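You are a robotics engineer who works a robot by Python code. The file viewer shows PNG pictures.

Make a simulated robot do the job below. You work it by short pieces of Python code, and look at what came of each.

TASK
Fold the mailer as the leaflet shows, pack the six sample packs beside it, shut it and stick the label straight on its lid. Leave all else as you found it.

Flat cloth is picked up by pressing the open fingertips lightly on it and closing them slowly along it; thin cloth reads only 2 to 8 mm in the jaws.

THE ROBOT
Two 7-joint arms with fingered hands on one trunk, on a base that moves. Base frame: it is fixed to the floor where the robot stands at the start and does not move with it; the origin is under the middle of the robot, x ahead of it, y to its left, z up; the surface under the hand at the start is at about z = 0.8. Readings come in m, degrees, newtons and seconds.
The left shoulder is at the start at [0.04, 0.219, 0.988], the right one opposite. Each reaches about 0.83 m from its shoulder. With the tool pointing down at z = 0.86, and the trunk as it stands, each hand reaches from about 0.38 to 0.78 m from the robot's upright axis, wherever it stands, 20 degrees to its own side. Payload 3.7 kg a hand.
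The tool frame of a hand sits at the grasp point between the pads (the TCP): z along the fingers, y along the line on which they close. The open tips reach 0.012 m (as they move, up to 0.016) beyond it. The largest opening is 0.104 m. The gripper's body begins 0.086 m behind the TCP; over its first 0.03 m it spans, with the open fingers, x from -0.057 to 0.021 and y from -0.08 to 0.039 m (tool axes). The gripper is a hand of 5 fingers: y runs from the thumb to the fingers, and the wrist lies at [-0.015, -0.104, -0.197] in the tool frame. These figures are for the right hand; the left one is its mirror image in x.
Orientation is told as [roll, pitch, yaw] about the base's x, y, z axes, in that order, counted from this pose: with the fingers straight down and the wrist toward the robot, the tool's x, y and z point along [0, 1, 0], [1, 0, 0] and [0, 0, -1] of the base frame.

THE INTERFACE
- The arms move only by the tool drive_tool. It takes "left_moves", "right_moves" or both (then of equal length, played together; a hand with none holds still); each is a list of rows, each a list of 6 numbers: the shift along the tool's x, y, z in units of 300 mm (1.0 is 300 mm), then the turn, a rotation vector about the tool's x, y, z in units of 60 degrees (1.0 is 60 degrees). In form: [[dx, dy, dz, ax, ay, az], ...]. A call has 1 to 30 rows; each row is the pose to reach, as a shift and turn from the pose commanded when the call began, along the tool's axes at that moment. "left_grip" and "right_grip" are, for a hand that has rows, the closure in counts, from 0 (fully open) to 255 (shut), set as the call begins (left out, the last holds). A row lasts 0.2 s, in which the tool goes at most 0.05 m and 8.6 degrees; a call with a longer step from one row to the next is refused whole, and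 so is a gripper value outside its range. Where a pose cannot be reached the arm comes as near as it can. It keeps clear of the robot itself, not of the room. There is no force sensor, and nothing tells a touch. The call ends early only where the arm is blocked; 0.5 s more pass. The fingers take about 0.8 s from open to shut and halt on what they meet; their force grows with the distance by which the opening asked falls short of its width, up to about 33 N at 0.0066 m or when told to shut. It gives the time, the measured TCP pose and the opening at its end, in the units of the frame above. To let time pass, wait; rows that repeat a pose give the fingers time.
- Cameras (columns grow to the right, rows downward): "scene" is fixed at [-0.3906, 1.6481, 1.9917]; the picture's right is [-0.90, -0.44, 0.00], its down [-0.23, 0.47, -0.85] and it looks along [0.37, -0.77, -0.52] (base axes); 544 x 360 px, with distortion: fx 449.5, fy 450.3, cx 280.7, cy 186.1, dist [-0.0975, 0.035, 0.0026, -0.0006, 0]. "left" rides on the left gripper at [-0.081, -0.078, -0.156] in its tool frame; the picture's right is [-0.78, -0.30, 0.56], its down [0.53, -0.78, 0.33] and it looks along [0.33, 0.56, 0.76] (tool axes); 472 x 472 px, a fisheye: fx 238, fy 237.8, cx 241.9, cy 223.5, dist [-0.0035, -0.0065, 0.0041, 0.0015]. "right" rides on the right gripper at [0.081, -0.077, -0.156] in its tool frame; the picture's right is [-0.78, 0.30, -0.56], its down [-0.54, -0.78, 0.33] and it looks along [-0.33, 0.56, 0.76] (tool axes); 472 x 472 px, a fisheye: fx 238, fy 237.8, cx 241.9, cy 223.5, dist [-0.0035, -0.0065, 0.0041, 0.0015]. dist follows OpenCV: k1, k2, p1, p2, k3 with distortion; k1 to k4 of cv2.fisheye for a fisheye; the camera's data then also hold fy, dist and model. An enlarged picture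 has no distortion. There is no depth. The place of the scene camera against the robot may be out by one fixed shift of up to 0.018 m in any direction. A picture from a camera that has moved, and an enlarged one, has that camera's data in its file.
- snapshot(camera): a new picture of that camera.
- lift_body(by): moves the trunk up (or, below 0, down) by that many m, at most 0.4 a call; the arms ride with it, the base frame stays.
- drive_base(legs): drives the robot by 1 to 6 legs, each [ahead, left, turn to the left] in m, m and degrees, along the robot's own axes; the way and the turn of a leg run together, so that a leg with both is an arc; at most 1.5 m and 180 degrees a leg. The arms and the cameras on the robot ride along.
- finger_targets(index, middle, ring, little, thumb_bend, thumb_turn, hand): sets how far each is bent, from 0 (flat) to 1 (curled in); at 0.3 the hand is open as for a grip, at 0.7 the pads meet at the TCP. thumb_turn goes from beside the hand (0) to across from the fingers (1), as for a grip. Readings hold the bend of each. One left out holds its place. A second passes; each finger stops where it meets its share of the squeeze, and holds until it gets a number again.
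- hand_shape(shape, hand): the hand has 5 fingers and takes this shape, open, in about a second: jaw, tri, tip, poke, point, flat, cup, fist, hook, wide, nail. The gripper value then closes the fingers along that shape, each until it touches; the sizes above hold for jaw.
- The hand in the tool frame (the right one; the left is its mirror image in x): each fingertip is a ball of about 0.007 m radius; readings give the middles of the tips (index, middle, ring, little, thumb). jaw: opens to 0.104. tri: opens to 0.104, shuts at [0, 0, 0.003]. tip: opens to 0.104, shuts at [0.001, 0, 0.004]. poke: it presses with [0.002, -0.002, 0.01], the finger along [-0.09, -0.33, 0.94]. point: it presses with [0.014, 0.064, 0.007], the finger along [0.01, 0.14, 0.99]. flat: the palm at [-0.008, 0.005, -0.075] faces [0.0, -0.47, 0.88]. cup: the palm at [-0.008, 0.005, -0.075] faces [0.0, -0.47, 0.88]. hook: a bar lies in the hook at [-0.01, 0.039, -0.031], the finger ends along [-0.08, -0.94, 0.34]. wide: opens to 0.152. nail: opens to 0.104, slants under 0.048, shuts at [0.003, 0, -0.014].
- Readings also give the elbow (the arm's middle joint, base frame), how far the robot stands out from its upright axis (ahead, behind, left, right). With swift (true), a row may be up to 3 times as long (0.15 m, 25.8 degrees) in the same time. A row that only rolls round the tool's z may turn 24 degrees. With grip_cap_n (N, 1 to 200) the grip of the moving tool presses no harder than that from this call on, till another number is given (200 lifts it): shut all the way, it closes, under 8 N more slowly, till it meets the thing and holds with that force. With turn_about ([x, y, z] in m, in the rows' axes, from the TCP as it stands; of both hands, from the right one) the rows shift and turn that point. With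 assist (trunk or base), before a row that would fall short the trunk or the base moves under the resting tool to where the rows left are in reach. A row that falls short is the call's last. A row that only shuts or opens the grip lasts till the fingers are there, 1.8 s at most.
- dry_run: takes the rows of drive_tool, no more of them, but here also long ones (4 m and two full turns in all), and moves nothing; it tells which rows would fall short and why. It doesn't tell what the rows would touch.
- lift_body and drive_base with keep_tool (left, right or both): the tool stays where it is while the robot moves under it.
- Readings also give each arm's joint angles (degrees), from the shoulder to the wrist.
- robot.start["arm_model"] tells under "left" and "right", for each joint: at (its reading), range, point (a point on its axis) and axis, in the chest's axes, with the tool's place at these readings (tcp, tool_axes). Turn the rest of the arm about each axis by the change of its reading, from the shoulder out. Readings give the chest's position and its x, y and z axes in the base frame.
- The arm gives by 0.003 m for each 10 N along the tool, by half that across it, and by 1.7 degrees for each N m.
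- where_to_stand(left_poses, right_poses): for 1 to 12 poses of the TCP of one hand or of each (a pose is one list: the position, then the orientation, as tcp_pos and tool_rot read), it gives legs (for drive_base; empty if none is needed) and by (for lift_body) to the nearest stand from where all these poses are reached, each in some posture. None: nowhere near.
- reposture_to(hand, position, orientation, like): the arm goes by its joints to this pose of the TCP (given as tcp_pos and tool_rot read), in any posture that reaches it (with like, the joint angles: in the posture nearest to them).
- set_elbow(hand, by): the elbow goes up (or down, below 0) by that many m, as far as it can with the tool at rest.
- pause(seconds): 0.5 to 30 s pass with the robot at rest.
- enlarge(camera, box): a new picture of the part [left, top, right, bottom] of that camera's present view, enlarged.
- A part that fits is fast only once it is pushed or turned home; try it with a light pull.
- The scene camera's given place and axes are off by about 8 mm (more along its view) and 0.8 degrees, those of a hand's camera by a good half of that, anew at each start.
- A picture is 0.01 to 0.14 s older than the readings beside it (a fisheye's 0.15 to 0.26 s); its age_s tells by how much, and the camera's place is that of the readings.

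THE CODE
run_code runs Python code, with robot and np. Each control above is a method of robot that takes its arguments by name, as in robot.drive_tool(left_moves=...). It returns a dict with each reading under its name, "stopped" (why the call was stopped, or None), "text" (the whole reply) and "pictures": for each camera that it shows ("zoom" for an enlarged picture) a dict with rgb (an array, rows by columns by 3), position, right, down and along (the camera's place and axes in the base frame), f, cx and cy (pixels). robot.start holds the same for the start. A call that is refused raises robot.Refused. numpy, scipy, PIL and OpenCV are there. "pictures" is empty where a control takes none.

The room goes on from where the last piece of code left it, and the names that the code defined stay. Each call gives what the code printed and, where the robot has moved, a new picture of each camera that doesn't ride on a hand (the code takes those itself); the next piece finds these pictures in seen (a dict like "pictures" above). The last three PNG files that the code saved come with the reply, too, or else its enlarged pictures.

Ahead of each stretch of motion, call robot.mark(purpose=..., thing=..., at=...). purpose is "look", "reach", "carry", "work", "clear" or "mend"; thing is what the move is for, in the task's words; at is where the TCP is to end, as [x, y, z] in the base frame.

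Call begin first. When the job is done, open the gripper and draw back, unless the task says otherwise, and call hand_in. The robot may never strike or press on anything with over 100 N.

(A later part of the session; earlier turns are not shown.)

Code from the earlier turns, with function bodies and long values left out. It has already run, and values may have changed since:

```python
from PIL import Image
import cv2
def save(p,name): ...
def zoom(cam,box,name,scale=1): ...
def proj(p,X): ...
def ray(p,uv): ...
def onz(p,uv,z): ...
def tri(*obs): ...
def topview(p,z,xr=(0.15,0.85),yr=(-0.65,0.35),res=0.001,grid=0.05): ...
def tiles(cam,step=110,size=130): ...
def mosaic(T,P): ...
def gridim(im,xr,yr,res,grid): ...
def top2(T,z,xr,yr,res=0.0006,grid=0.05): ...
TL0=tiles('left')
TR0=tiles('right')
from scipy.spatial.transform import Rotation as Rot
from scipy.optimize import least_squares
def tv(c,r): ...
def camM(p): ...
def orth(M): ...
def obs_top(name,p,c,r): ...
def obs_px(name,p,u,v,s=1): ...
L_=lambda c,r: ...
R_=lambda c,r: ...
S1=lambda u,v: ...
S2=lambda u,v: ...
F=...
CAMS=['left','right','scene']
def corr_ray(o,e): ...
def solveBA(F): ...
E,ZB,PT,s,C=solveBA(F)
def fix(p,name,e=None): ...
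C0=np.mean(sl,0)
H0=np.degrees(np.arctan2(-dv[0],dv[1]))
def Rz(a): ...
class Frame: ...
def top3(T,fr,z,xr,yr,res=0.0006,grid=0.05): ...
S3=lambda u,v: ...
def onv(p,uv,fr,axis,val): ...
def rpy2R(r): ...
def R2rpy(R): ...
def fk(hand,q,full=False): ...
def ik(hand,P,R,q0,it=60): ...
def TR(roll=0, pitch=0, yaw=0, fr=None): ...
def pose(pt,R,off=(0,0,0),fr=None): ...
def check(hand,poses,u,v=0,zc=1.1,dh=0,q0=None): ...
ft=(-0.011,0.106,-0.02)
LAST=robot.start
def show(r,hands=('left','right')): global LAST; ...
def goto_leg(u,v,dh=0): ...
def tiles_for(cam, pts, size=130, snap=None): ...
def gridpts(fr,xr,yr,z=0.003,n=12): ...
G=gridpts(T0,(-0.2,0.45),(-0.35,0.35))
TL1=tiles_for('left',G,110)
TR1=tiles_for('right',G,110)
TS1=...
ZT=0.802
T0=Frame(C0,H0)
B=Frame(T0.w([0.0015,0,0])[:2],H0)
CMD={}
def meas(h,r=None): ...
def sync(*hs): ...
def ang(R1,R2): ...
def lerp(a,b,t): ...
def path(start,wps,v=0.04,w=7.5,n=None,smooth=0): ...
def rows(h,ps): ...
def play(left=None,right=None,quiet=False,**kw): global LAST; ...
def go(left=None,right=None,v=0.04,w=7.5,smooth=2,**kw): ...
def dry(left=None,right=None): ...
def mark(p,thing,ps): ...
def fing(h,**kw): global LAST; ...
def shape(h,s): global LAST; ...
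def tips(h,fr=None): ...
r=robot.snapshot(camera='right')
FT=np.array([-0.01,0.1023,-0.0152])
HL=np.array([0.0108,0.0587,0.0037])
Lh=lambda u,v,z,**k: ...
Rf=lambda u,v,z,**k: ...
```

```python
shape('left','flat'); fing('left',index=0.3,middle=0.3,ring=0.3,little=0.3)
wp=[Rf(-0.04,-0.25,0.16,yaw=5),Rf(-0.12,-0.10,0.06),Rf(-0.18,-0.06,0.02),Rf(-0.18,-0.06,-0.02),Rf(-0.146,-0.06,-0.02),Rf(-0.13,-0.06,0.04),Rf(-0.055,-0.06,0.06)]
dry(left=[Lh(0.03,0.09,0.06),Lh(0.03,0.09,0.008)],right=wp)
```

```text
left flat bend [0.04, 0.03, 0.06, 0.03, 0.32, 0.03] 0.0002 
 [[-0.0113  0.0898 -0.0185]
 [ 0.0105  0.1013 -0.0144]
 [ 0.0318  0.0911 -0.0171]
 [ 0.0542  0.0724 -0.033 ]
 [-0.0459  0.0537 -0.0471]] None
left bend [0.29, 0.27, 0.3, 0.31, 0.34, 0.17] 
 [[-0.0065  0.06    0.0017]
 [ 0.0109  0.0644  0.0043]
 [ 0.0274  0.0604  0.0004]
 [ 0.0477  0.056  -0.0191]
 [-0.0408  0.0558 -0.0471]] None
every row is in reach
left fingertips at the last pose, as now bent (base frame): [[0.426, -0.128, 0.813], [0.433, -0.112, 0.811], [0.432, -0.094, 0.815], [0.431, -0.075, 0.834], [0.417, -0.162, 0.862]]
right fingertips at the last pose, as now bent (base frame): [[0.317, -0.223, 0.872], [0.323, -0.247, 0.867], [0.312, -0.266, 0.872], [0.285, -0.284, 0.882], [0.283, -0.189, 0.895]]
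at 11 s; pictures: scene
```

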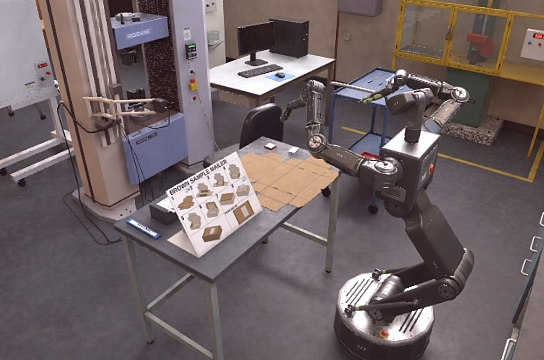

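```python
HL=np.array([0.0109,0.0644,0.0043])
sync()
mark('reach','mailer front wall',Rf(-0.178,-0.06,-0.02))
go(left=[Lh(0.035,0.085,0.10),Lh(0.025,0.085,0.013)],right=[Rf(-0.04,-0.25,0.16,yaw=5),Rf(-0.12,-0.10,0.07),Rf(-0.185,-0.06,0.03),Rf(-0.178,-0.06,-0.018)],v=0.045)
print(tips('left')); print(tips('right'))
def snap(cam,name,s=2):
    p=robot.snapshot(camera=cam)['pictures'][cam]
    im=Image.fromarray(np.asarray(p['rgb']).astype(np.uint8)); im.resize((im.width*s,im.height*s),Image.LANCZOS).save(name); return fix(p,cam)
zoom('scene',[240,125,360,215],'a.png',2)
pl=snap('left','l.png'); pr=snap('right','r.png')
```

```text
t 16.5 stopped: None | base [-0.1929, -0.1019, -9.3] chest z 1.1147
  left tcp(T) [-0.039   0.0749  0.0177] rpy(T) [0.1 0.2 0.2] w 0.0454 fingers q [ 61  27 -70  98  32 -83  64] elb [-0.28  0.34  0.18]
  right tcp(T) [-0.2821 -0.048  -0.0309] rpy(T) [0. 0. 0.] w 0.0002 flat q [  71   23 -112  136   24 -101  117] elb [-0.26 -0.33  0.21]
   off cmd(T) [-0.0011  0.0008  0.0004] 0.3 deg
   off cmd(T) [-0.0033  0.002   0.0023] 0.0 deg
[[0.0183 0.0687 0.0149]
 [0.0192 0.0858 0.0139]
 [0.0198 0.1025 0.0171]
 [0.0146 0.1209 0.0358]
 [0.0156 0.0342 0.0645]]
[[-0.1879 -0.0362 -0.0067]
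 [-0.1771 -0.0592 -0.0119]
 [-0.1855 -0.0801 -0.0076]
 [-0.2099 -0.1019  0.0034]
 [-0.2262 -0.0079  0.0162]]
3.97 times; it has an f, cx and cy of its own (358, 544, 3)
at 17 s; pictures: scene, a.png, l.png, r.png
```

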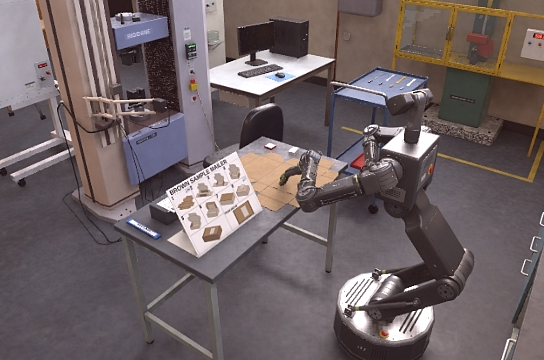

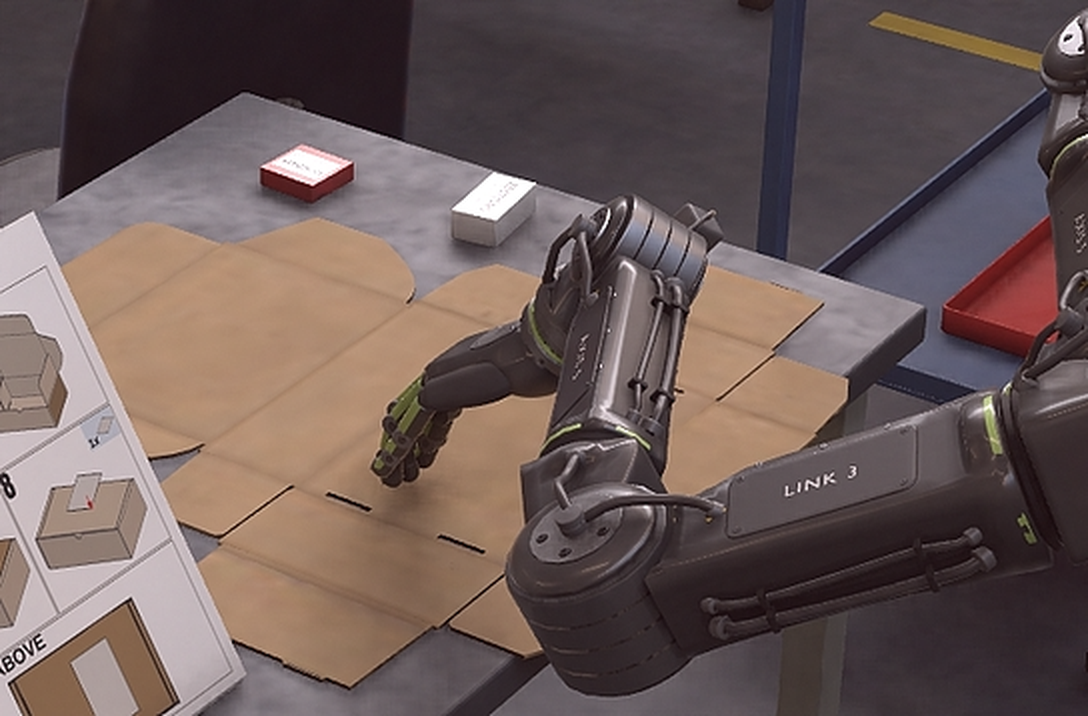

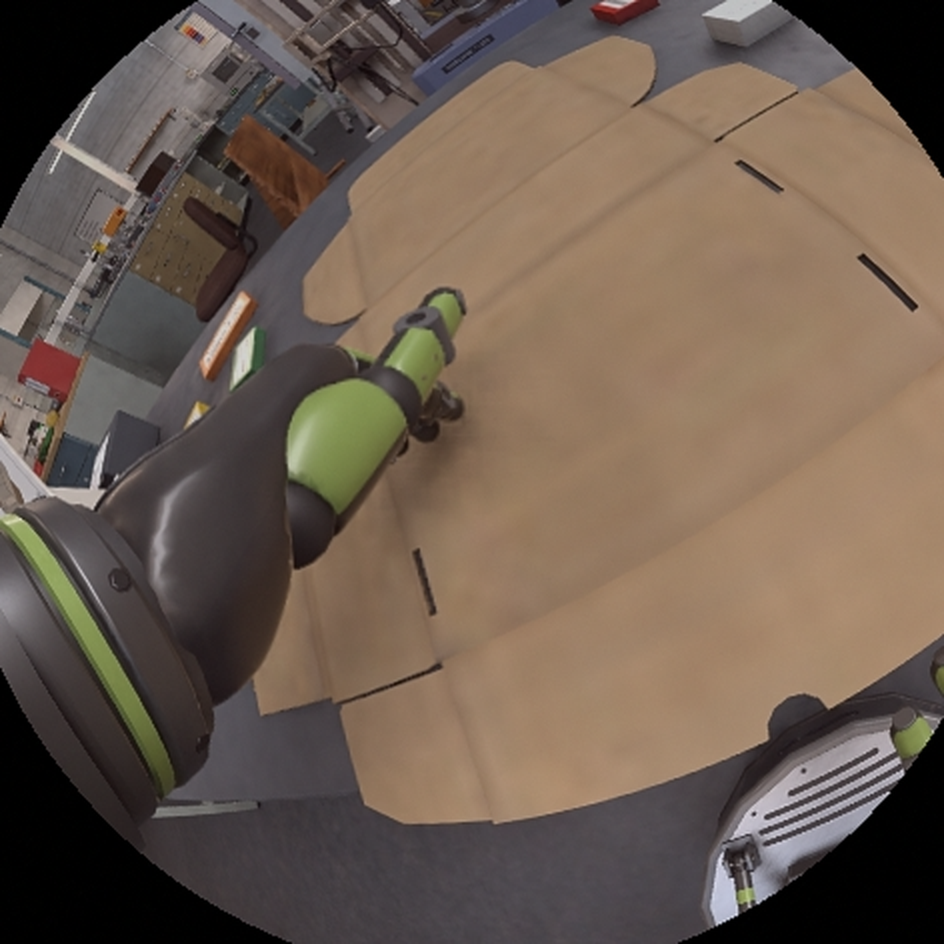

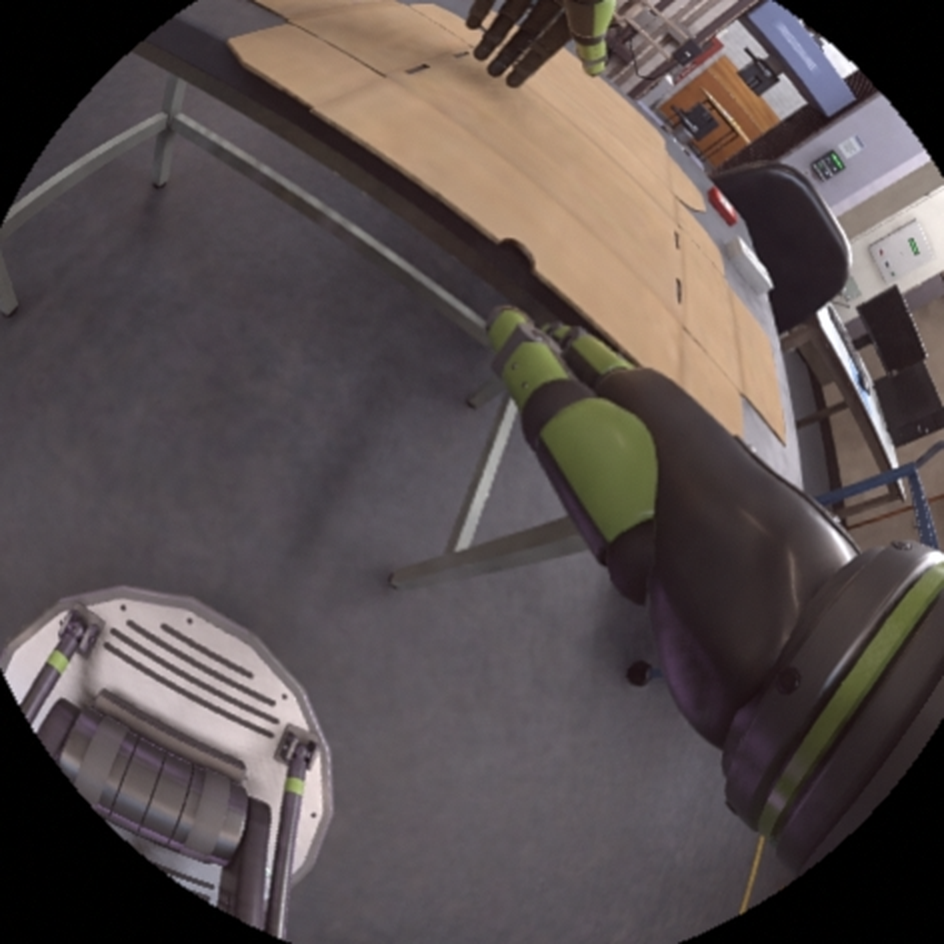

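```python
sync()
mark('work','mailer front wall',Rf(-0.066,-0.06,0.061))
go(left=[Lh(0.029,0.085,0.006)],right=[Rf(-0.147,-0.06,-0.017)],v=0.02)
print(tips('left'))
def farc(th,r=0.062,n=0.009):
    t=np.radians(th); return (-0.082-r*np.cos(t)-n*np.sin(t),0.001+r*np.sin(t)-n*np.cos(t))
wp=[Rf(farc(t)[0]-(0.002 if t<25 else 0),-0.06,farc(t)[1]) for t in range(0,113,8)]
go(right=wp,v=0.012,smooth=0)
print(tips('left')); print(tips('right'))
zoom('scene',[240,125,360,215],'a.png',2)
pl=snap('left','l.png'); pr=snap('right','r.png')
```

```text
t 18.1 stopped: None | base [-0.1929, -0.1019, -9.3] chest z 1.1165
  left tcp(T) [-0.0334  0.0758  0.0123] rpy(T) [ 0.  -0.2 -0.1] w 0.0454 fingers q [ 60  27 -70  96  31 -81  64] elb [-0.29  0.34  0.18]
  right tcp(T) [-0.2483 -0.0515 -0.0341] rpy(T) [-0.   0.1  0. ] w 0.0002 flat q [  73   26 -110  132   26  -95  112] elb [-0.27 -0.34  0.22]
   off cmd(T) [0.0005 0.0017 0.002 ] 0.2 deg
   off cmd(T) [-0.0005 -0.0015 -0.0019] 0.1 deg
[[0.0239 0.0693 0.0099]
 [0.0252 0.0866 0.0084]
 [0.0255 0.1031 0.0121]
 [0.0203 0.1215 0.0307]
 [0.0206 0.0349 0.0596]]
t 21.0 stopped: None | base [-0.1929, -0.1019, -9.3] chest z 1.1135
  right tcp(T) [-0.1672 -0.0524  0.0437] rpy(T) [-0.1  0.7 -0.2] w 0.0956 flat q [ 85  29 -99 124  43 -88 100] elb [-0.26 -0.36  0.28]
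   off cmd(T) [ 0.0008 -0.0024 -0.003 ] 0.7 deg
[[0.0256 0.0679 0.0143]
 [0.0244 0.0887 0.013 ]
 [0.0273 0.101  0.0175]
 [0.0223 0.1205 0.0377]
 [0.0212 0.0328 0.0648]]
[[-0.0724 -0.0406  0.067 ]
 [-0.0616 -0.061   0.0622]
 [-0.0704 -0.0848  0.0659]
 [-0.097  -0.1068  0.0745]
 [-0.1106 -0.0124  0.09  ]]
3.97 times; it has an f, cx and cy of its own (358, 544, 3)
at 21 s; pictures: scene, a.png, l.png, r.png
```

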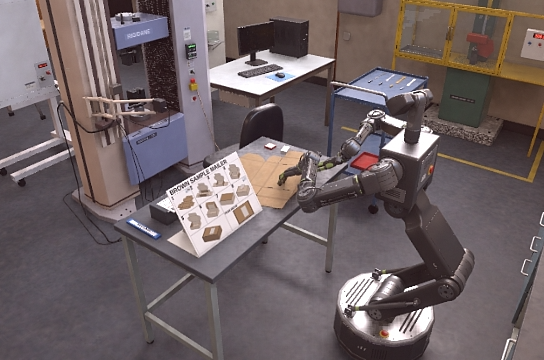

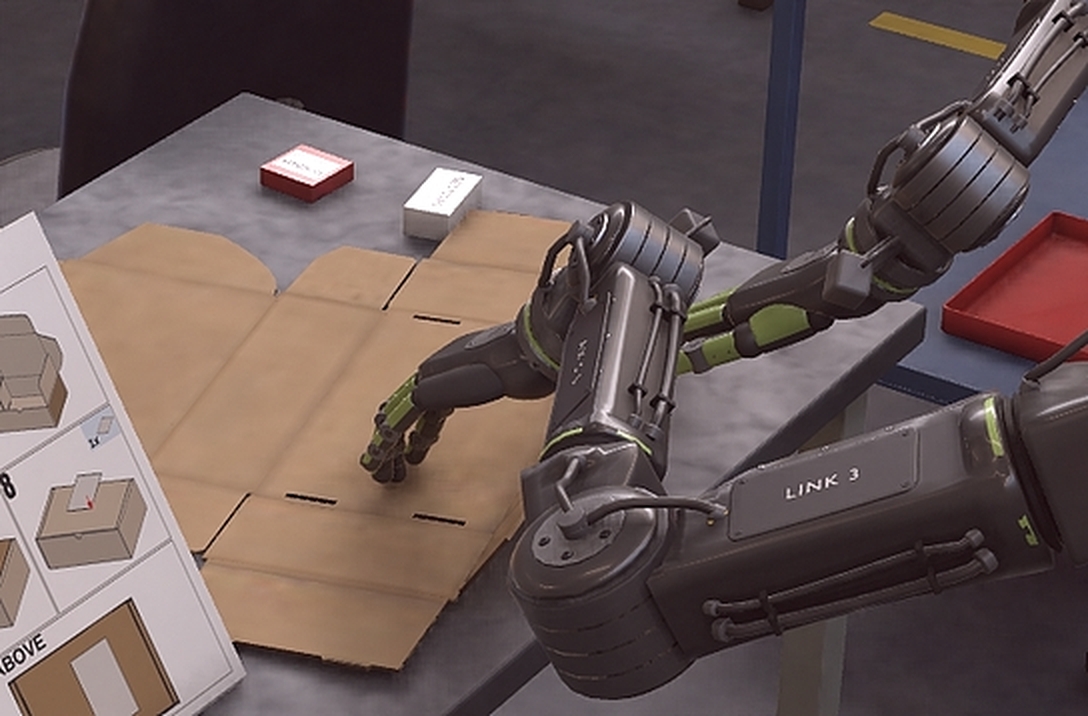

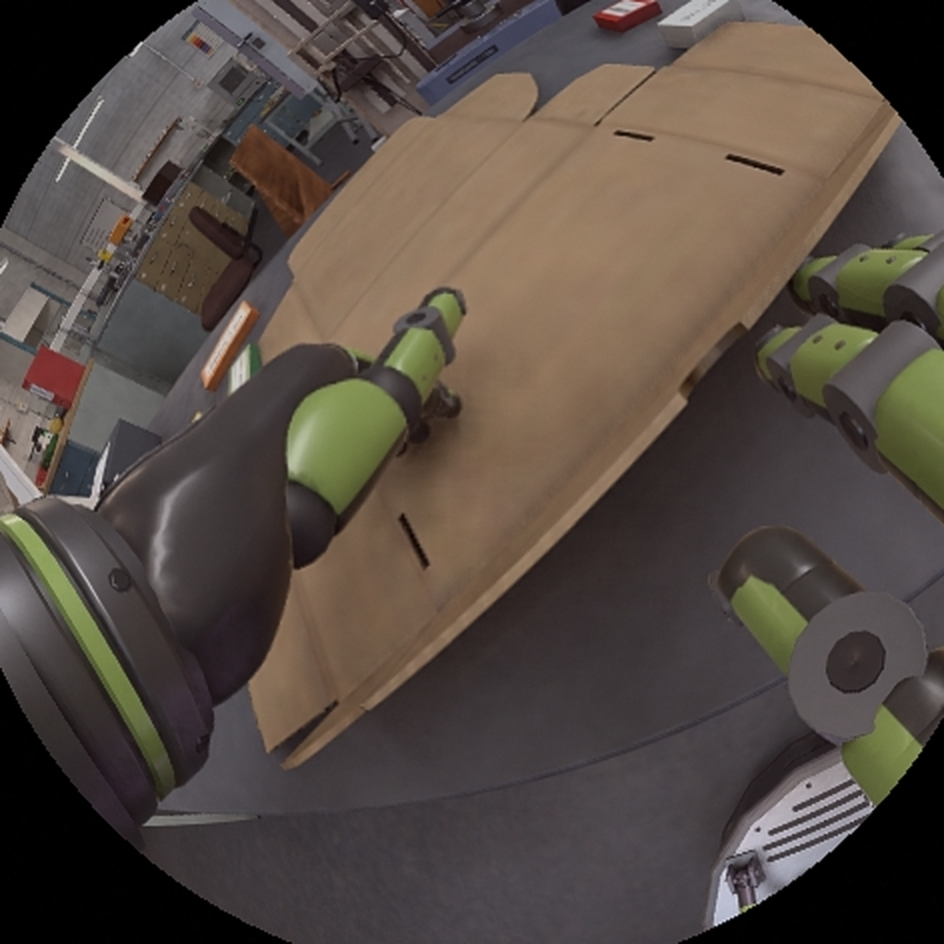

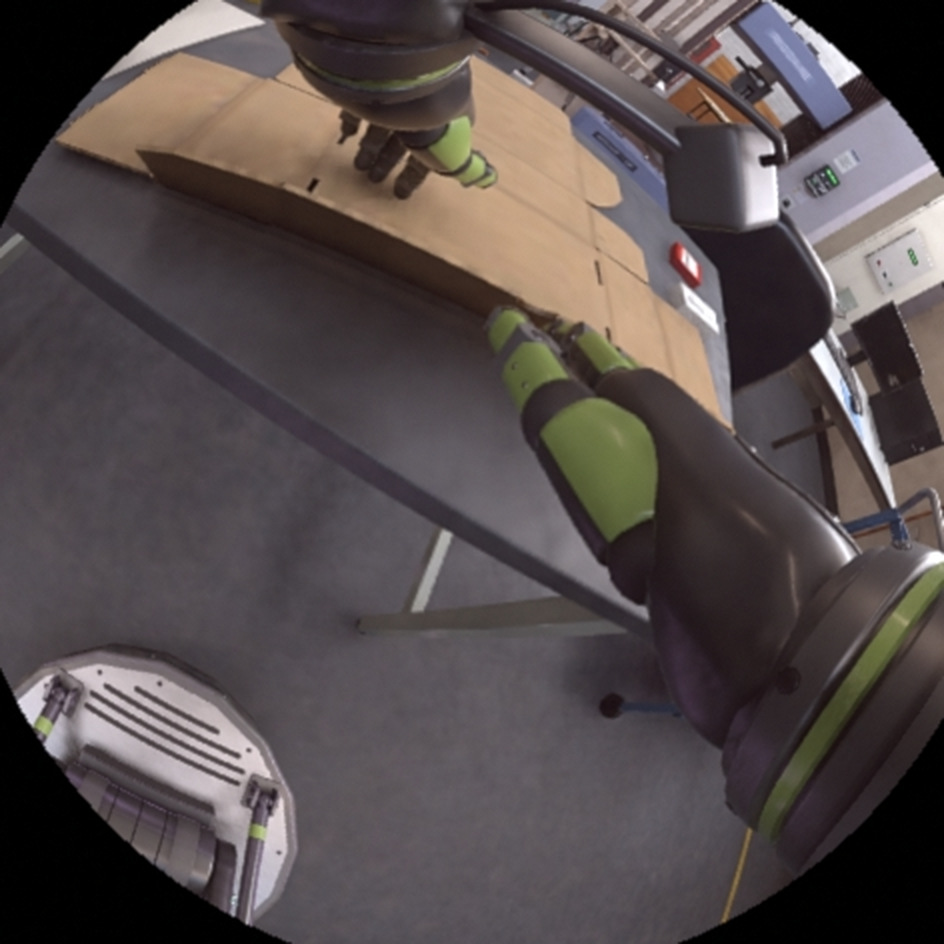

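```python
show(LAST); print(meas('left')[0]-CMD['left'][0], LAST['left_bend'],LAST['right_bend'])
G=gridpts(T0,(-0.15,0.42),(-0.32,0.35))
TL2=[fix(p,'left') for p in tiles_for('left',G,150)]
TS2=[fix(robot.enlarge(camera='scene',box=b)['pictures']['zoom'],'scene') for b in ([225,135,295,181],[280,135,350,181],[225,172,295,218],[280,172,350,218])]
Image.fromarray(top3(TL2,T0,0.002,(-0.2,0.48),(-0.38,0.38))).save('a.png')
Image.fromarray(top3(TS2,T0,0.002,(-0.2,0.48),(-0.38,0.38))).save('b.png')
```

```text
t 21.0 stopped: None | base [-0.1929, -0.1019, -9.3] chest z 1.1135
  left tcp(T) [-0.0317  0.0739  0.0164] rpy(T) [ 0.  -1.4 -0.3] w 0.0464 fingers q [ 61  27 -70  97  30 -81  64] elb [-0.29  0.34  0.17]
  right tcp(T) [-0.1672 -0.0524  0.0437] rpy(T) [-0.1  0.7 -0.2] w 0.0956 flat q [ 85  29 -99 124  43 -88 100] elb [-0.26 -0.36  0.28]
[ 0.0021 -0.0006  0.0061] [0.3, 0.3, 0.3, 0.31, 0.34, 0.19] [0.0, 0.0, 0.0, 0.06, 0.7, 0.0]
at 21 s; pictures: a.png, b.png
```

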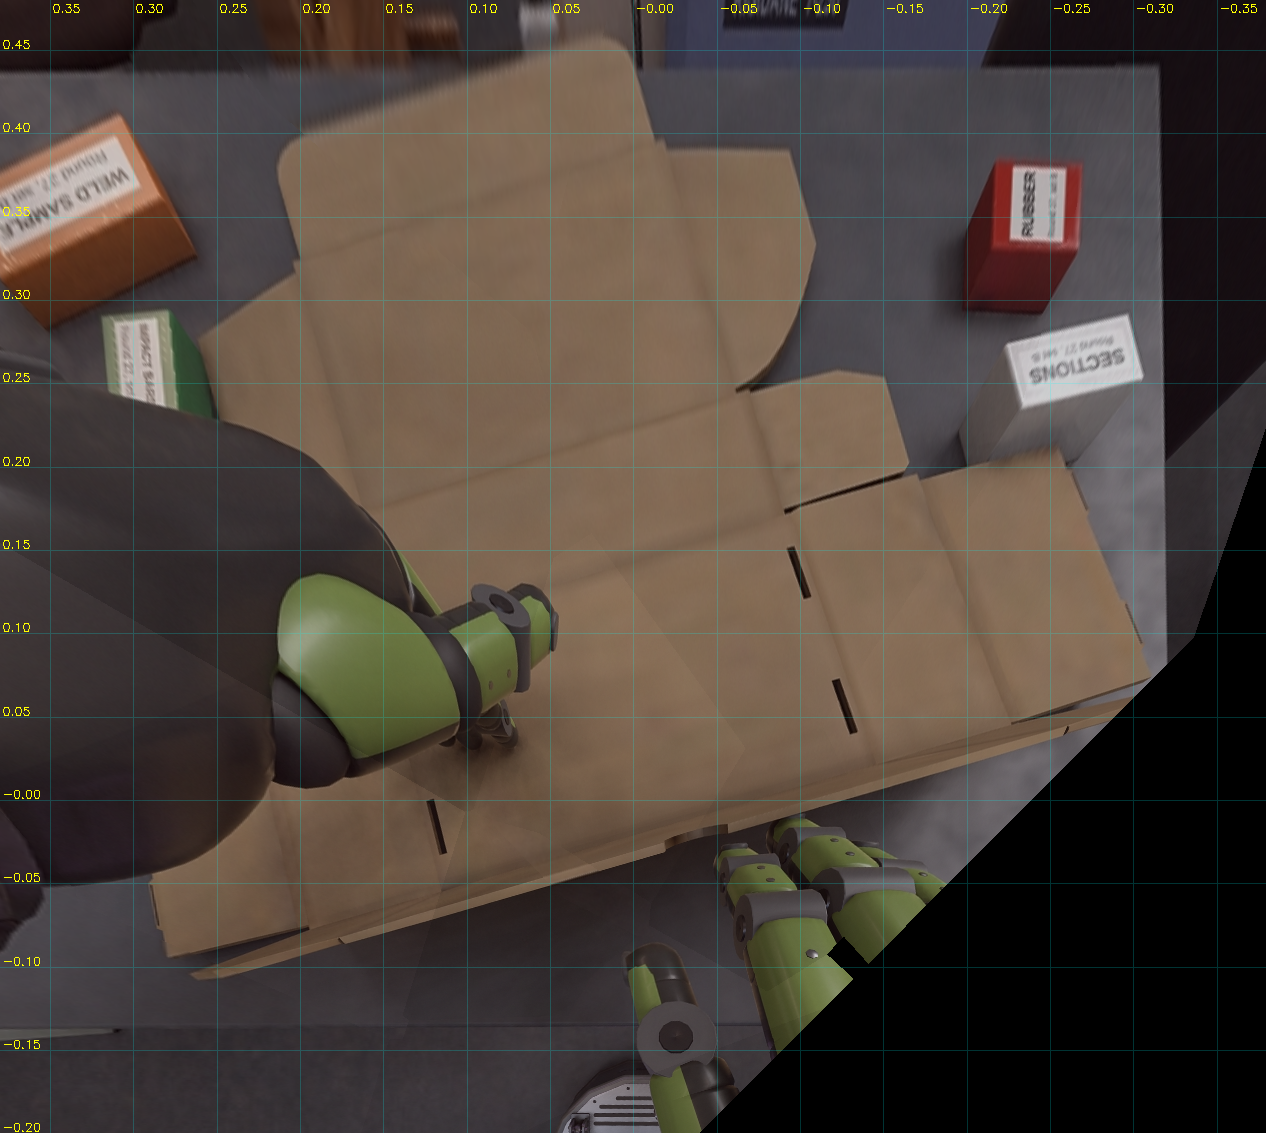

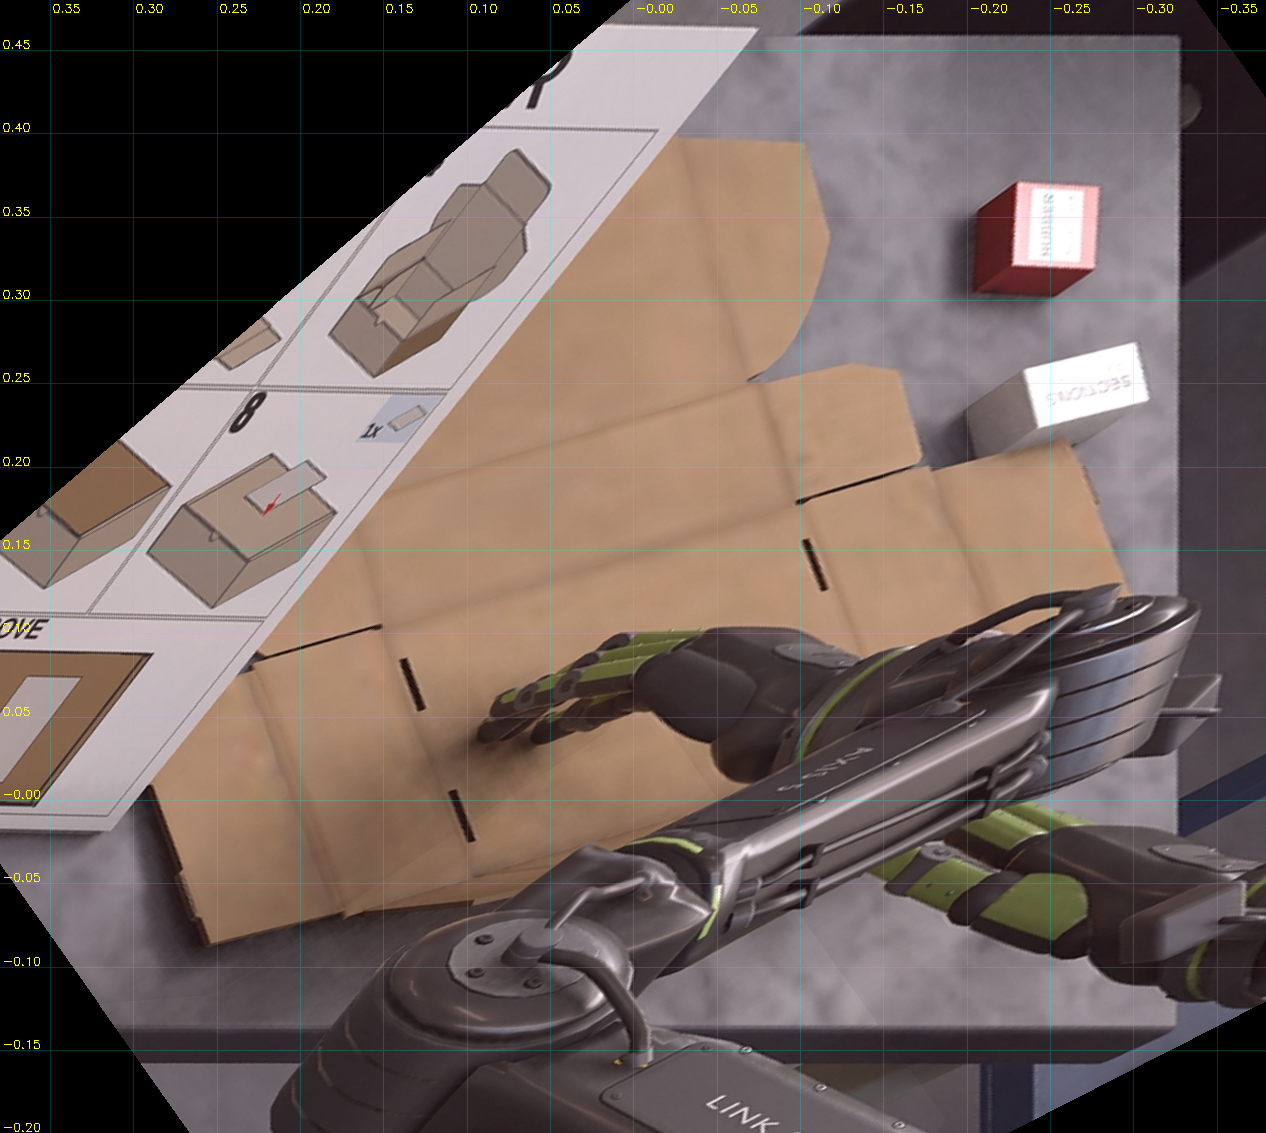

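```python
E0=E.copy()
def unfix_obs(name,pfixed,X,view):
    # pfixed: camera corrected with E0; X world point seen -> observation in raw camera axes
    M2=orth(camM(pfixed)); i=CAMS.index(name); d=M2.T@(X-pfixed['position'])
    M=M2@Rot.from_rotvec(E0[6*i+3:6*i+6]).as_matrix().T; pos=pfixed['position']-M@E0[6*i:6*i+3]
    return (name,pos,M,d/np.linalg.norm(d),view)
def m3(c,r): 
    X=T0.w([0.48-r*0.0006,0.38-c*0.0006,0]); X[2]=0.804; return X
views={'L0':('left',fix(TL0[0],'left')),'R0':('right',fix(TR0[0],'right')),'L1':('left',fix(TL1[0],'left')),'R1':('right',fix(TR1[0],'right')),'L2':('left',TL2[0]),'S':('scene',TS2[0])}
O=lambda v,c,r:unfix_obs(views[v][0],views[v][1],m3(c,r),v)
F2={k:[o+({'left':'L0','right':'R0','scene':'S'}[o[0]],) for o in v] for k,v in F.items()}
for k,a,b in [('sLRr',(431.5,696.5),(428,696)),('sLRf',(431.5,752.5),(428,751.5)),('sLFr',(431,840.5),(428,839.5)),('sLFf',(431,897),(428,895)),('sRRr',(837,697.5),(834.5,696)),('sRRf',(837,753.5),(834.5,751.5)),('sRFr',(837,841.5),(834.5,839.5)),('sRFf',(837,897.5),(834.5,895.5)),('flapL',(325,317),(321,314)),('flapR',(945,317),(942,315)),('inRr',(1116.5,672),(1114,669)),('inRf',(1116,924),(1114,921)),('inLf',(152,922),None),('lidR',(831.5,265),(828,263)),('lidL',(440,265),(436,264))]:
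    F2[k].append(O('L1',*a))
    if b: F2[k].append(O('R1',*b))
F2['tFR']=[O('L2',1160,65),O('L1',1186,34),O('R1',1187,34),O('R0',1183,39),O('S',1181,36)]
F2['tNR']=[O('L1',1185,1020),O('R1',1186,1022),O('R0',1183,1021)]
F2['tred1']=[O('L2',963,309),O('L1',979,289),O('R0',976,294),O('S',974,291)]
F2['tred2']=[O('L2',1042,313),O('L1',1060,292),O('R1',1057,293),O('R0',1058,297),O('S',1054,296)]
F2['tor']=[O('L2',197,257),O('L1',192,226),O('R1',190,231),O('R0',190,231)]
VN=['L0','R0','L1','R1','L2']
def solveBA2(F,zfix=None):
    keys=list(F); n0=19+6*len(VN)
    def res(x):
        e=x[:18]; z=x[18]; out=[]
        for k,key in enumerate(keys):
            X=np.array([x[n0+2*k],x[n0+1+2*k],z-(0.002 if key[0]=='t' else 0)])
            for o in F[key]:
                a,d=corr_ray(o[:4],e)
                if o[4] in VN:
                    j=19+6*VN.index(o[4]); a=a+x[j:j+3]; d=d+np.cross(x[j+3:j+6],d)
                out+=list(np.cross(X-a,d)/(0.001 if key[0]=='t' else 0.0004))
        out+=list(e/np.array([.003]*3+[.005]*3+[.003]*3+[.005]*3+[.01]*3+[.009]*3))
        out+=list(x[19:n0]/np.array(([.0007]*3+[.002]*3)*len(VN)))
        if zfix: out.append((z-zfix)/0.0003)
        return np.array(out)
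    x0=np.zeros(n0+2*len(keys)); x0[18]=0.8
    for k,key in enumerate(keys):
        a,d=corr_ray(F[key][0][:4],np.zeros(18)); x0[n0+2*k:n0+2+2*k]=(a+d*(0.8-a[2])/d[2])[:2]
    s=least_squares(res,x0); C=np.linalg.inv(s.jac.T@s.jac)
    print(s.x[19:n0].reshape(-1,6))
    return s.x[:18],s.x[18],{key:s.x[n0+2*k:n0+2+2*k] for k,key in enumerate(keys)},s,C
E2,ZB2,PT2,s,C=solveBA2(F2)
print(E2.reshape(3,6),ZB2,np.sqrt(C[18,18]),s.cost)
for k in ['sLRr','sRRr','sRFf','inLr','inRr','inRf','lidL','lidR','tFR','tNR']: print(k,T0.l(list(PT2[k])+[ZT])[:2])
```

```text
[[ 0.      0.     -0.0002  0.0008  0.0005  0.0009]
 [ 0.0009  0.0004  0.0003 -0.0004 -0.0012  0.0003]
 [-0.0004  0.0004 -0.0005  0.001   0.0021  0.0022]
 [-0.0006 -0.0003 -0.0002  0.0002 -0.0003  0.0004]
 [ 0.0002 -0.0005  0.0006 -0.0013 -0.0026 -0.0029]]
[[ 0.0046  0.0022 -0.0014 -0.0018 -0.0031  0.001 ]
 [ 0.0021 -0.0045  0.0019  0.0089  0.0036 -0.0008]
 [-0.0022 -0.0084 -0.0047 -0.0008  0.0151 -0.0016]] 0.8047633880788255 0.002294758919171388 36.58195240039781
sLRr [0.0618 0.1215]
sRRr [ 0.0619 -0.122 ]
sRFf [-0.0577 -0.1222]
inLr [0.0771 0.2887]
inRr [ 0.078  -0.2892]
inRf [-0.0729 -0.2894]
lidL [0.3211 0.1176]
lidR [ 0.3214 -0.1177]
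tFR [ 0.4628 -0.331 ]
tNR [-0.131  -0.3317]
at 21 s; pictures: none, as the robot has not moved
```

```python
# blank model: flat coordinates (u,v); panel: parent, hinge point, axis (fold up positive), outline
def mir(P): return [(u,-v) for u,v in P]
earL=[(0.0845,0.1255),(0.0845,0.2),(0.087,0.2026),(0.1415,0.2026),(0.1535,0.178),(0.157,0.1255)]
flapL=[(0.162,0.118),(0.165,0.131),(0.18,0.152),(0.205,0.172),(0.23,0.186),(0.288,0.186),(0.312,0.118)]
PAN={'base':(None,None,None,[(-0.082,-0.129),(0.082,-0.129),(0.082,0.129),(-0.082,0.129)]),
'F':('base',(-0.082,0),(0,1),[(-0.082,-0.1255),(-0.159,-0.1255),(-0.159,-0.011),(-0.149,0),(-0.159,0.011),(-0.159,0.1255),(-0.082,0.1255)]),
'K':('base',(0.082,0),(0,-1),[(0.082,-0.1255),(0.1595,-0.1255),(0.1595,0.1255),(0.082,0.1255)]),
'lid':('K',(0.1595,0),(0,-1),[(0.1595,-0.118),(0.319,-0.118),(0.319,0.118),(0.1595,0.118)]),
'tuck':('lid',(0.319,0),(0,-1),[(0.319,-0.1125),(0.372,-0.1125),(0.386,-0.107),(0.3915,-0.093),(0.3915,0.093),(0.386,0.107),(0.372,0.1125),(0.319,0.1125)])}
for s_,sg in (('L',1),('R',-1)):
    m=(lambda P:P) if sg>0 else mir
    PAN['eF'+s_]=('F',(0,sg*0.1255),(sg,0),m([(-u,v) for u,v in earL]))
    PAN['eK'+s_]=('K',(0,sg*0.1255),(sg,0),m(earL))
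    PAN['fl'+s_]=('lid',(0,sg*0.118),(sg,0),m(flapL))
    PAN['S'+s_]=('base',(0,sg*0.129),(sg,0),m([(-0.0825,0.129),(-0.0825,0.207),(0.0825,0.207),(0.0825,0.129)]))
    PAN['P'+s_]=('S'+s_,(0,sg*0.207),(sg,0),m([(-0.079,0.207),(-0.079,0.2135),(0.079,0.2135),(0.079,0.207)]))
    PAN['I'+s_]=('P'+s_,(0,sg*0.2135),(sg,0),m([(-0.079,0.2135),(-0.0755,0.289),(-0.058,0.289),(-0.057,0.292),(-0.029,0.292),(-0.028,0.289),(0.028,0.289),(0.029,0.292),(0.057,0.292),(0.058,0.289),(0.0755,0.289),(0.079,0.2135)]))
ST=dict(u=0.0015,v=0,z=0,yaw=0,pitch=0,roll=0); ST.update({k:0. for k in PAN if k!='base'})
def ptf(st,name):
    if name=='base':
        R=T0.R@Rz(st['yaw'])@Rot.from_euler('y',st['pitch'],degrees=True).as_matrix()@Rot.from_euler('x',st['roll'],degrees=True).as_matrix()
        return R,T0.w([st['u'],st['v'],st['z']+0.001])
    par,hp,ax,_=PAN[name]; R,t=ptf(st,par); hp=np.array([*hp,0.]); Ri=Rot.from_rotvec(np.array([*ax,0.])*np.radians(st[name])).as_matrix()
    return R@Ri,t+R@(hp-Ri@hp)
def mp(st,name,u,v,n=0):
    R,t=ptf(st,name); return t+R@np.array([u,v,n])
def medges(st):
    out=[]
    for name,(par,hp,ax,pl_) in PAN.items():
        R,t=ptf(st,name); P=np.array([[u,v,0] for u,v in pl_])@R.T+t
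        out+=[(P[i],P[(i+1)%len(P)]) for i in range(len(P))]
    R,t=ptf(st,'base')
    for sv in (1,-1):
        for su in (1,-1): out.append((t+R@np.array([su*0.0263,sv*0.122,0]),t+R@np.array([su*0.06,sv*0.122,0])))
    return out
def draw(p,st=None,name=None,s=2,pts=(),col=(0,255,255)):
    im=np.array(Image.fromarray(np.asarray(p['rgb']).astype(np.uint8)).resize((p['rgb'].shape[1]*s,p['rgb'].shape[0]*s),Image.LANCZOS))
    if st is not None:
        for a,b in medges(st):
            X=a+(b-a)*np.linspace(0,1,12)[:,None]
            if ((X-p['position'])@p['along']).min()<0.01 and p.get('dist') is None: continue
            uv=(proj(p,X)+.5)*s-.5
            if np.abs(uv).max()<1e4: cv2.polylines(im,[np.round(uv*8).astype(np.int32)],False,col,1,cv2.LINE_AA,3)
    for X in pts:
        uv=(proj(p,X)+.5)*s-.5; cv2.circle(im,tuple(int(x) for x in np.round(uv)),4,(255,0,0),1,cv2.LINE_AA)
    if name: Image.fromarray(im).save(name)
    return im
def fit(obs,free,st=None,prior=None,s=2):
    # obs: (cam, (col,row) in the s-times picture, panel, u, v)
    st=dict(st or ST); x0=np.array([st[k] for k in free],float); sc=np.array([0.05 if k in 'uvz' else 40 for k in free])
    rays=[ray(o[0],((o[1][0]+.5)/s-.5,(o[1][1]+.5)/s-.5)) if len(o[1])==2 else (np.array(o[0]['position']),(o[1]-o[0]['position'])/np.linalg.norm(o[1]-o[0]['position'])) for o in obs]
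    def res(x):
        q=dict(st); q.update(zip(free,x)); out=[]
        for o,(a,d) in zip(obs,rays): out+=list(np.cross(mp(q,*o[2:])-a,d)/0.001)
        return np.r_[out,(x-x0)/sc]
    r=least_squares(res,x0,x_scale=sc/50); st.update(zip(free,r.x)); Cv=np.linalg.inv(r.jac.T@r.jac)
    print({k:'%.4f+-%.4f'%(st[k],np.sqrt(Cv[i,i])) if k in 'uvz' else '%.1f+-%.1f'%(st[k],np.sqrt(Cv[i,i])) for i,k in enumerate(free)})
    print('res mm',np.round(np.linalg.norm(r.fun[:3*len(obs)].reshape(-1,3),axis=1),1))
    return st
E=E2.copy()
cl=fix(robot.snapshot(camera='left')['pictures']['left'],'left'); cr=fix(robot.snapshot(camera='right')['pictures']['right'],'right'); cs=fix(robot.enlarge(camera='scene',box=[240,125,360,215])['pictures']['zoom'],'scene')
obs=[(cl,(614,133),'base',0.06,-0.122),(cl,(653,138),'base',0.0263,-0.122),(cl,(727,158),'base',-0.0263,-0.122),(cl,(783,171),'base',-0.06,-0.122),(cl,(402,515),'base',-0.0263,0.122),(cl,(427,567),'base',-0.06,0.122),
(cl,(268,750),'IL',-0.0755,0.289),(cl,(687,400),'F',-0.159,0.011),(cl,(750,328),'F',-0.159,-0.011),
(cs,(286,495),'base',0.06,0.122),(cs,(336,502),'base',0.0263,0.122),(cs,(414,516),'base',-0.0263,0.122),(cs,(464,523),'base',-0.06,0.122),(cs,(414,317),'base',0.06,-0.122),(cs,(460,322),'base',0.0263,-0.122),(cs,(401,667),'IL',-0.0755,0.289),(cs,(477,211),'IR',0.0755,-0.289),
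(cs,(155,224),'flR',0.288,-0.186),(cr,(137,153),'eFL',-0.1415,0.2026),(cr,(57,142),'IL',-0.0755,0.289),(cr,(186,55),'IL',0.0755,0.289)]
st=fit(obs,['u','v','z','yaw','pitch','roll','F','K','SL','SR'])
draw(cl,st,'a.png'); draw(cr,st,'b.png'); draw(cs,st,'c.png');
```

```text
{'u': '0.0551+-0.0003', 'v': '0.0055+-0.0003', 'z': '0.0077+-0.0004', 'yaw': '14.7+-0.1', 'pitch': '2.9+-0.3', 'roll': '-1.3+-0.2', 'F': '53.3+-0.7', 'K': '2.0+-0.6', 'SL': '1.2+-0.4', 'SR': '-1.9+-0.5'}
res mm [5.9 4.9 4.7 4.1 0.3 0.5 1.6 1.3 1.  0.7 1.2 0.5 0.4 1.2 0.3 3.2 4.5 6.  4.3 1.3 3.4]
at 21 s; pictures: a.png, b.png, c.png
```

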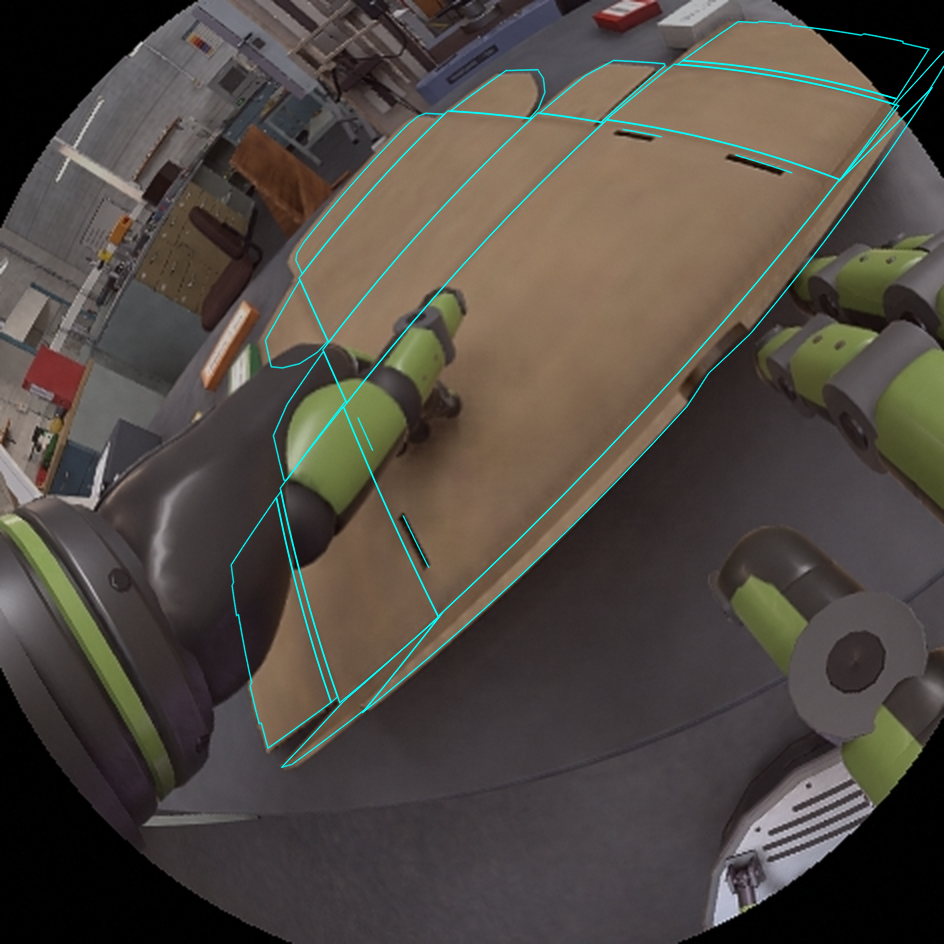

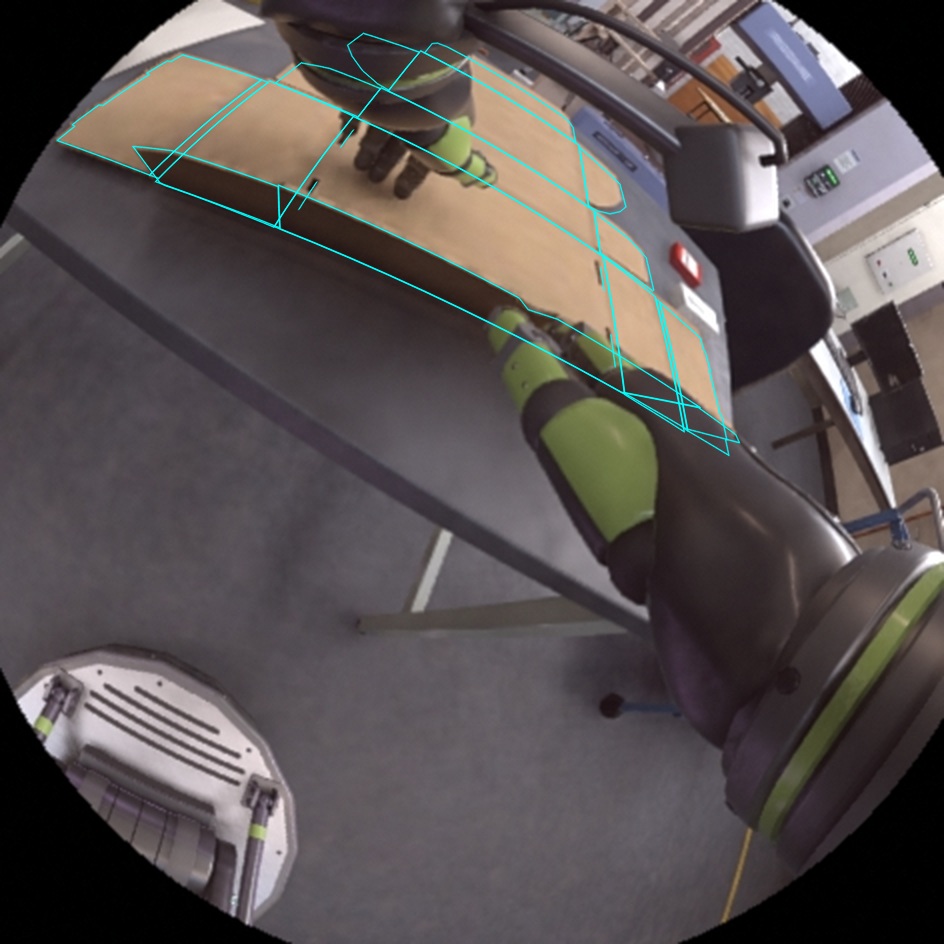

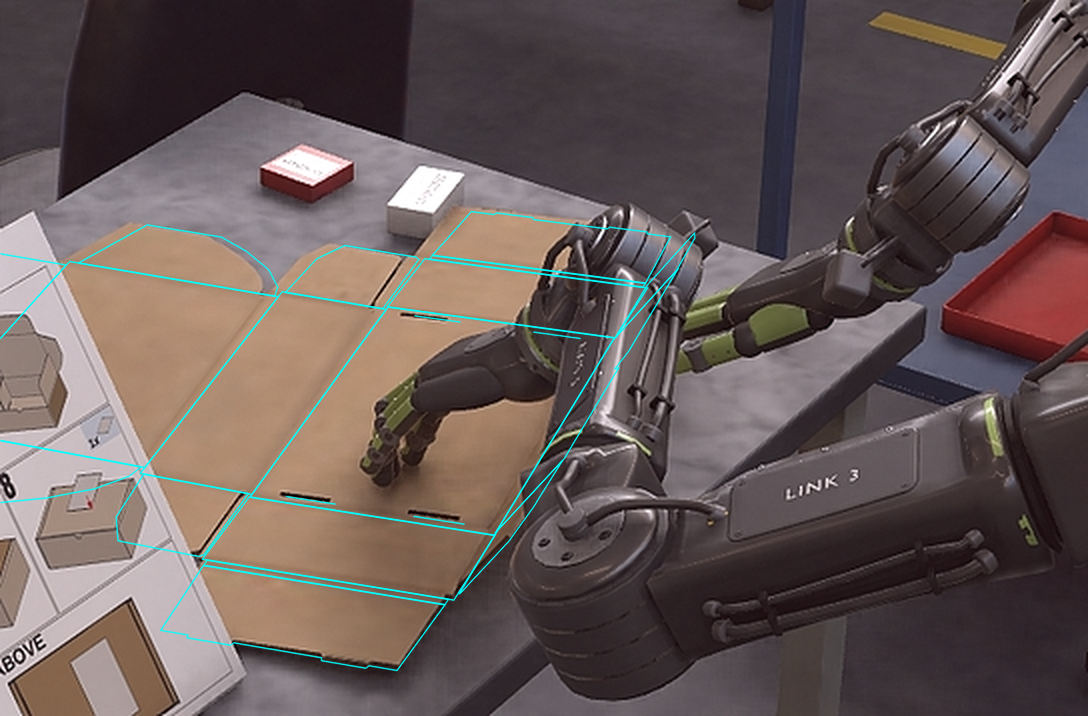

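```python
def setB(st):
    global B; B=Frame(T0.w([st['u'],st['v'],0])[:2],H0+st['yaw'])
st['u']+=0.003; st['yaw']+=0.5; setB(st)
HL=np.array([0.0108,0.0587,0.0037])
a=farc(27)
mark('mend','mailer base',Lh(0.035,0.025,0.012,yaw=-20,pitch=-8))
go(right=[Rf(a[0],-0.042,a[1],yaw=5)],v=0.02)
LL=Lh(0.035,0.025,0.013,yaw=-20,pitch=-8)
go(left=[(CMD['left'][0]+[0,0,0.022],CMD['left'][1]),(LL[0]+[0,0,0.018],LL[1]),LL],v=0.03)
robot.pause(seconds=0.5)
def look(box=[240,125,360,215],st=None,show_=('left','right','scene')):
    global cl,cr,cs
    cl=fix(robot.snapshot(camera='left')['pictures']['left'],'left'); cr=fix(robot.snapshot(camera='right')['pictures']['right'],'right'); cs=fix(robot.enlarge(camera='scene',box=box)['pictures']['zoom'],'scene')
    for n,p,f in (('left',cl,'a.png'),('right',cr,'b.png'),('scene',cs,'c.png')):
        if n in show_: draw(p,st,f)
look()
print(tips('left'),tips('right'))
```

```text
t 22.9 stopped: None | base [-0.1929, -0.1019, -9.3] chest z 1.115
  right tcp(T) [-0.1645 -0.0994  0.0036] rpy(T) [ 0.1 -0.2 20.2] w 0.0956 flat q [  84   44 -107  126   36  -63   78] elb [-0.31 -0.43  0.28]
   off cmd(T) [ 0.0023 -0.0015 -0.0023] 0.2 deg
t 24.3 stopped: None | base [-0.1929, -0.1019, -9.3] chest z 1.1161
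  left tcp(T) [0.0272 0.0332 0.0257] rpy(T) [-0.1  7.8 -5. ] w 0.0457 fingers q [ 69  13 -68  69  43 -77  47] elb [-0.25  0.27  0.21]
   off cmd(T) [0.0002 0.0003 0.0009] 0.3 deg
[[ 0.0292  0.009   0.0148]
 [ 0.0358  0.0243  0.0136]
 [ 0.043   0.0399  0.0171]
 [ 0.0451  0.0602  0.0359]
 [ 0.0213 -0.0247  0.0649]] [[-0.1482 -0.0228  0.0283]
 [-0.1356 -0.0454  0.0236]
 [-0.1423 -0.0666  0.0271]
 [-0.1655 -0.0912  0.0356]
 [-0.189   0.0019  0.0508]]
at 25 s; pictures: scene, a.png, b.png, c.png
```

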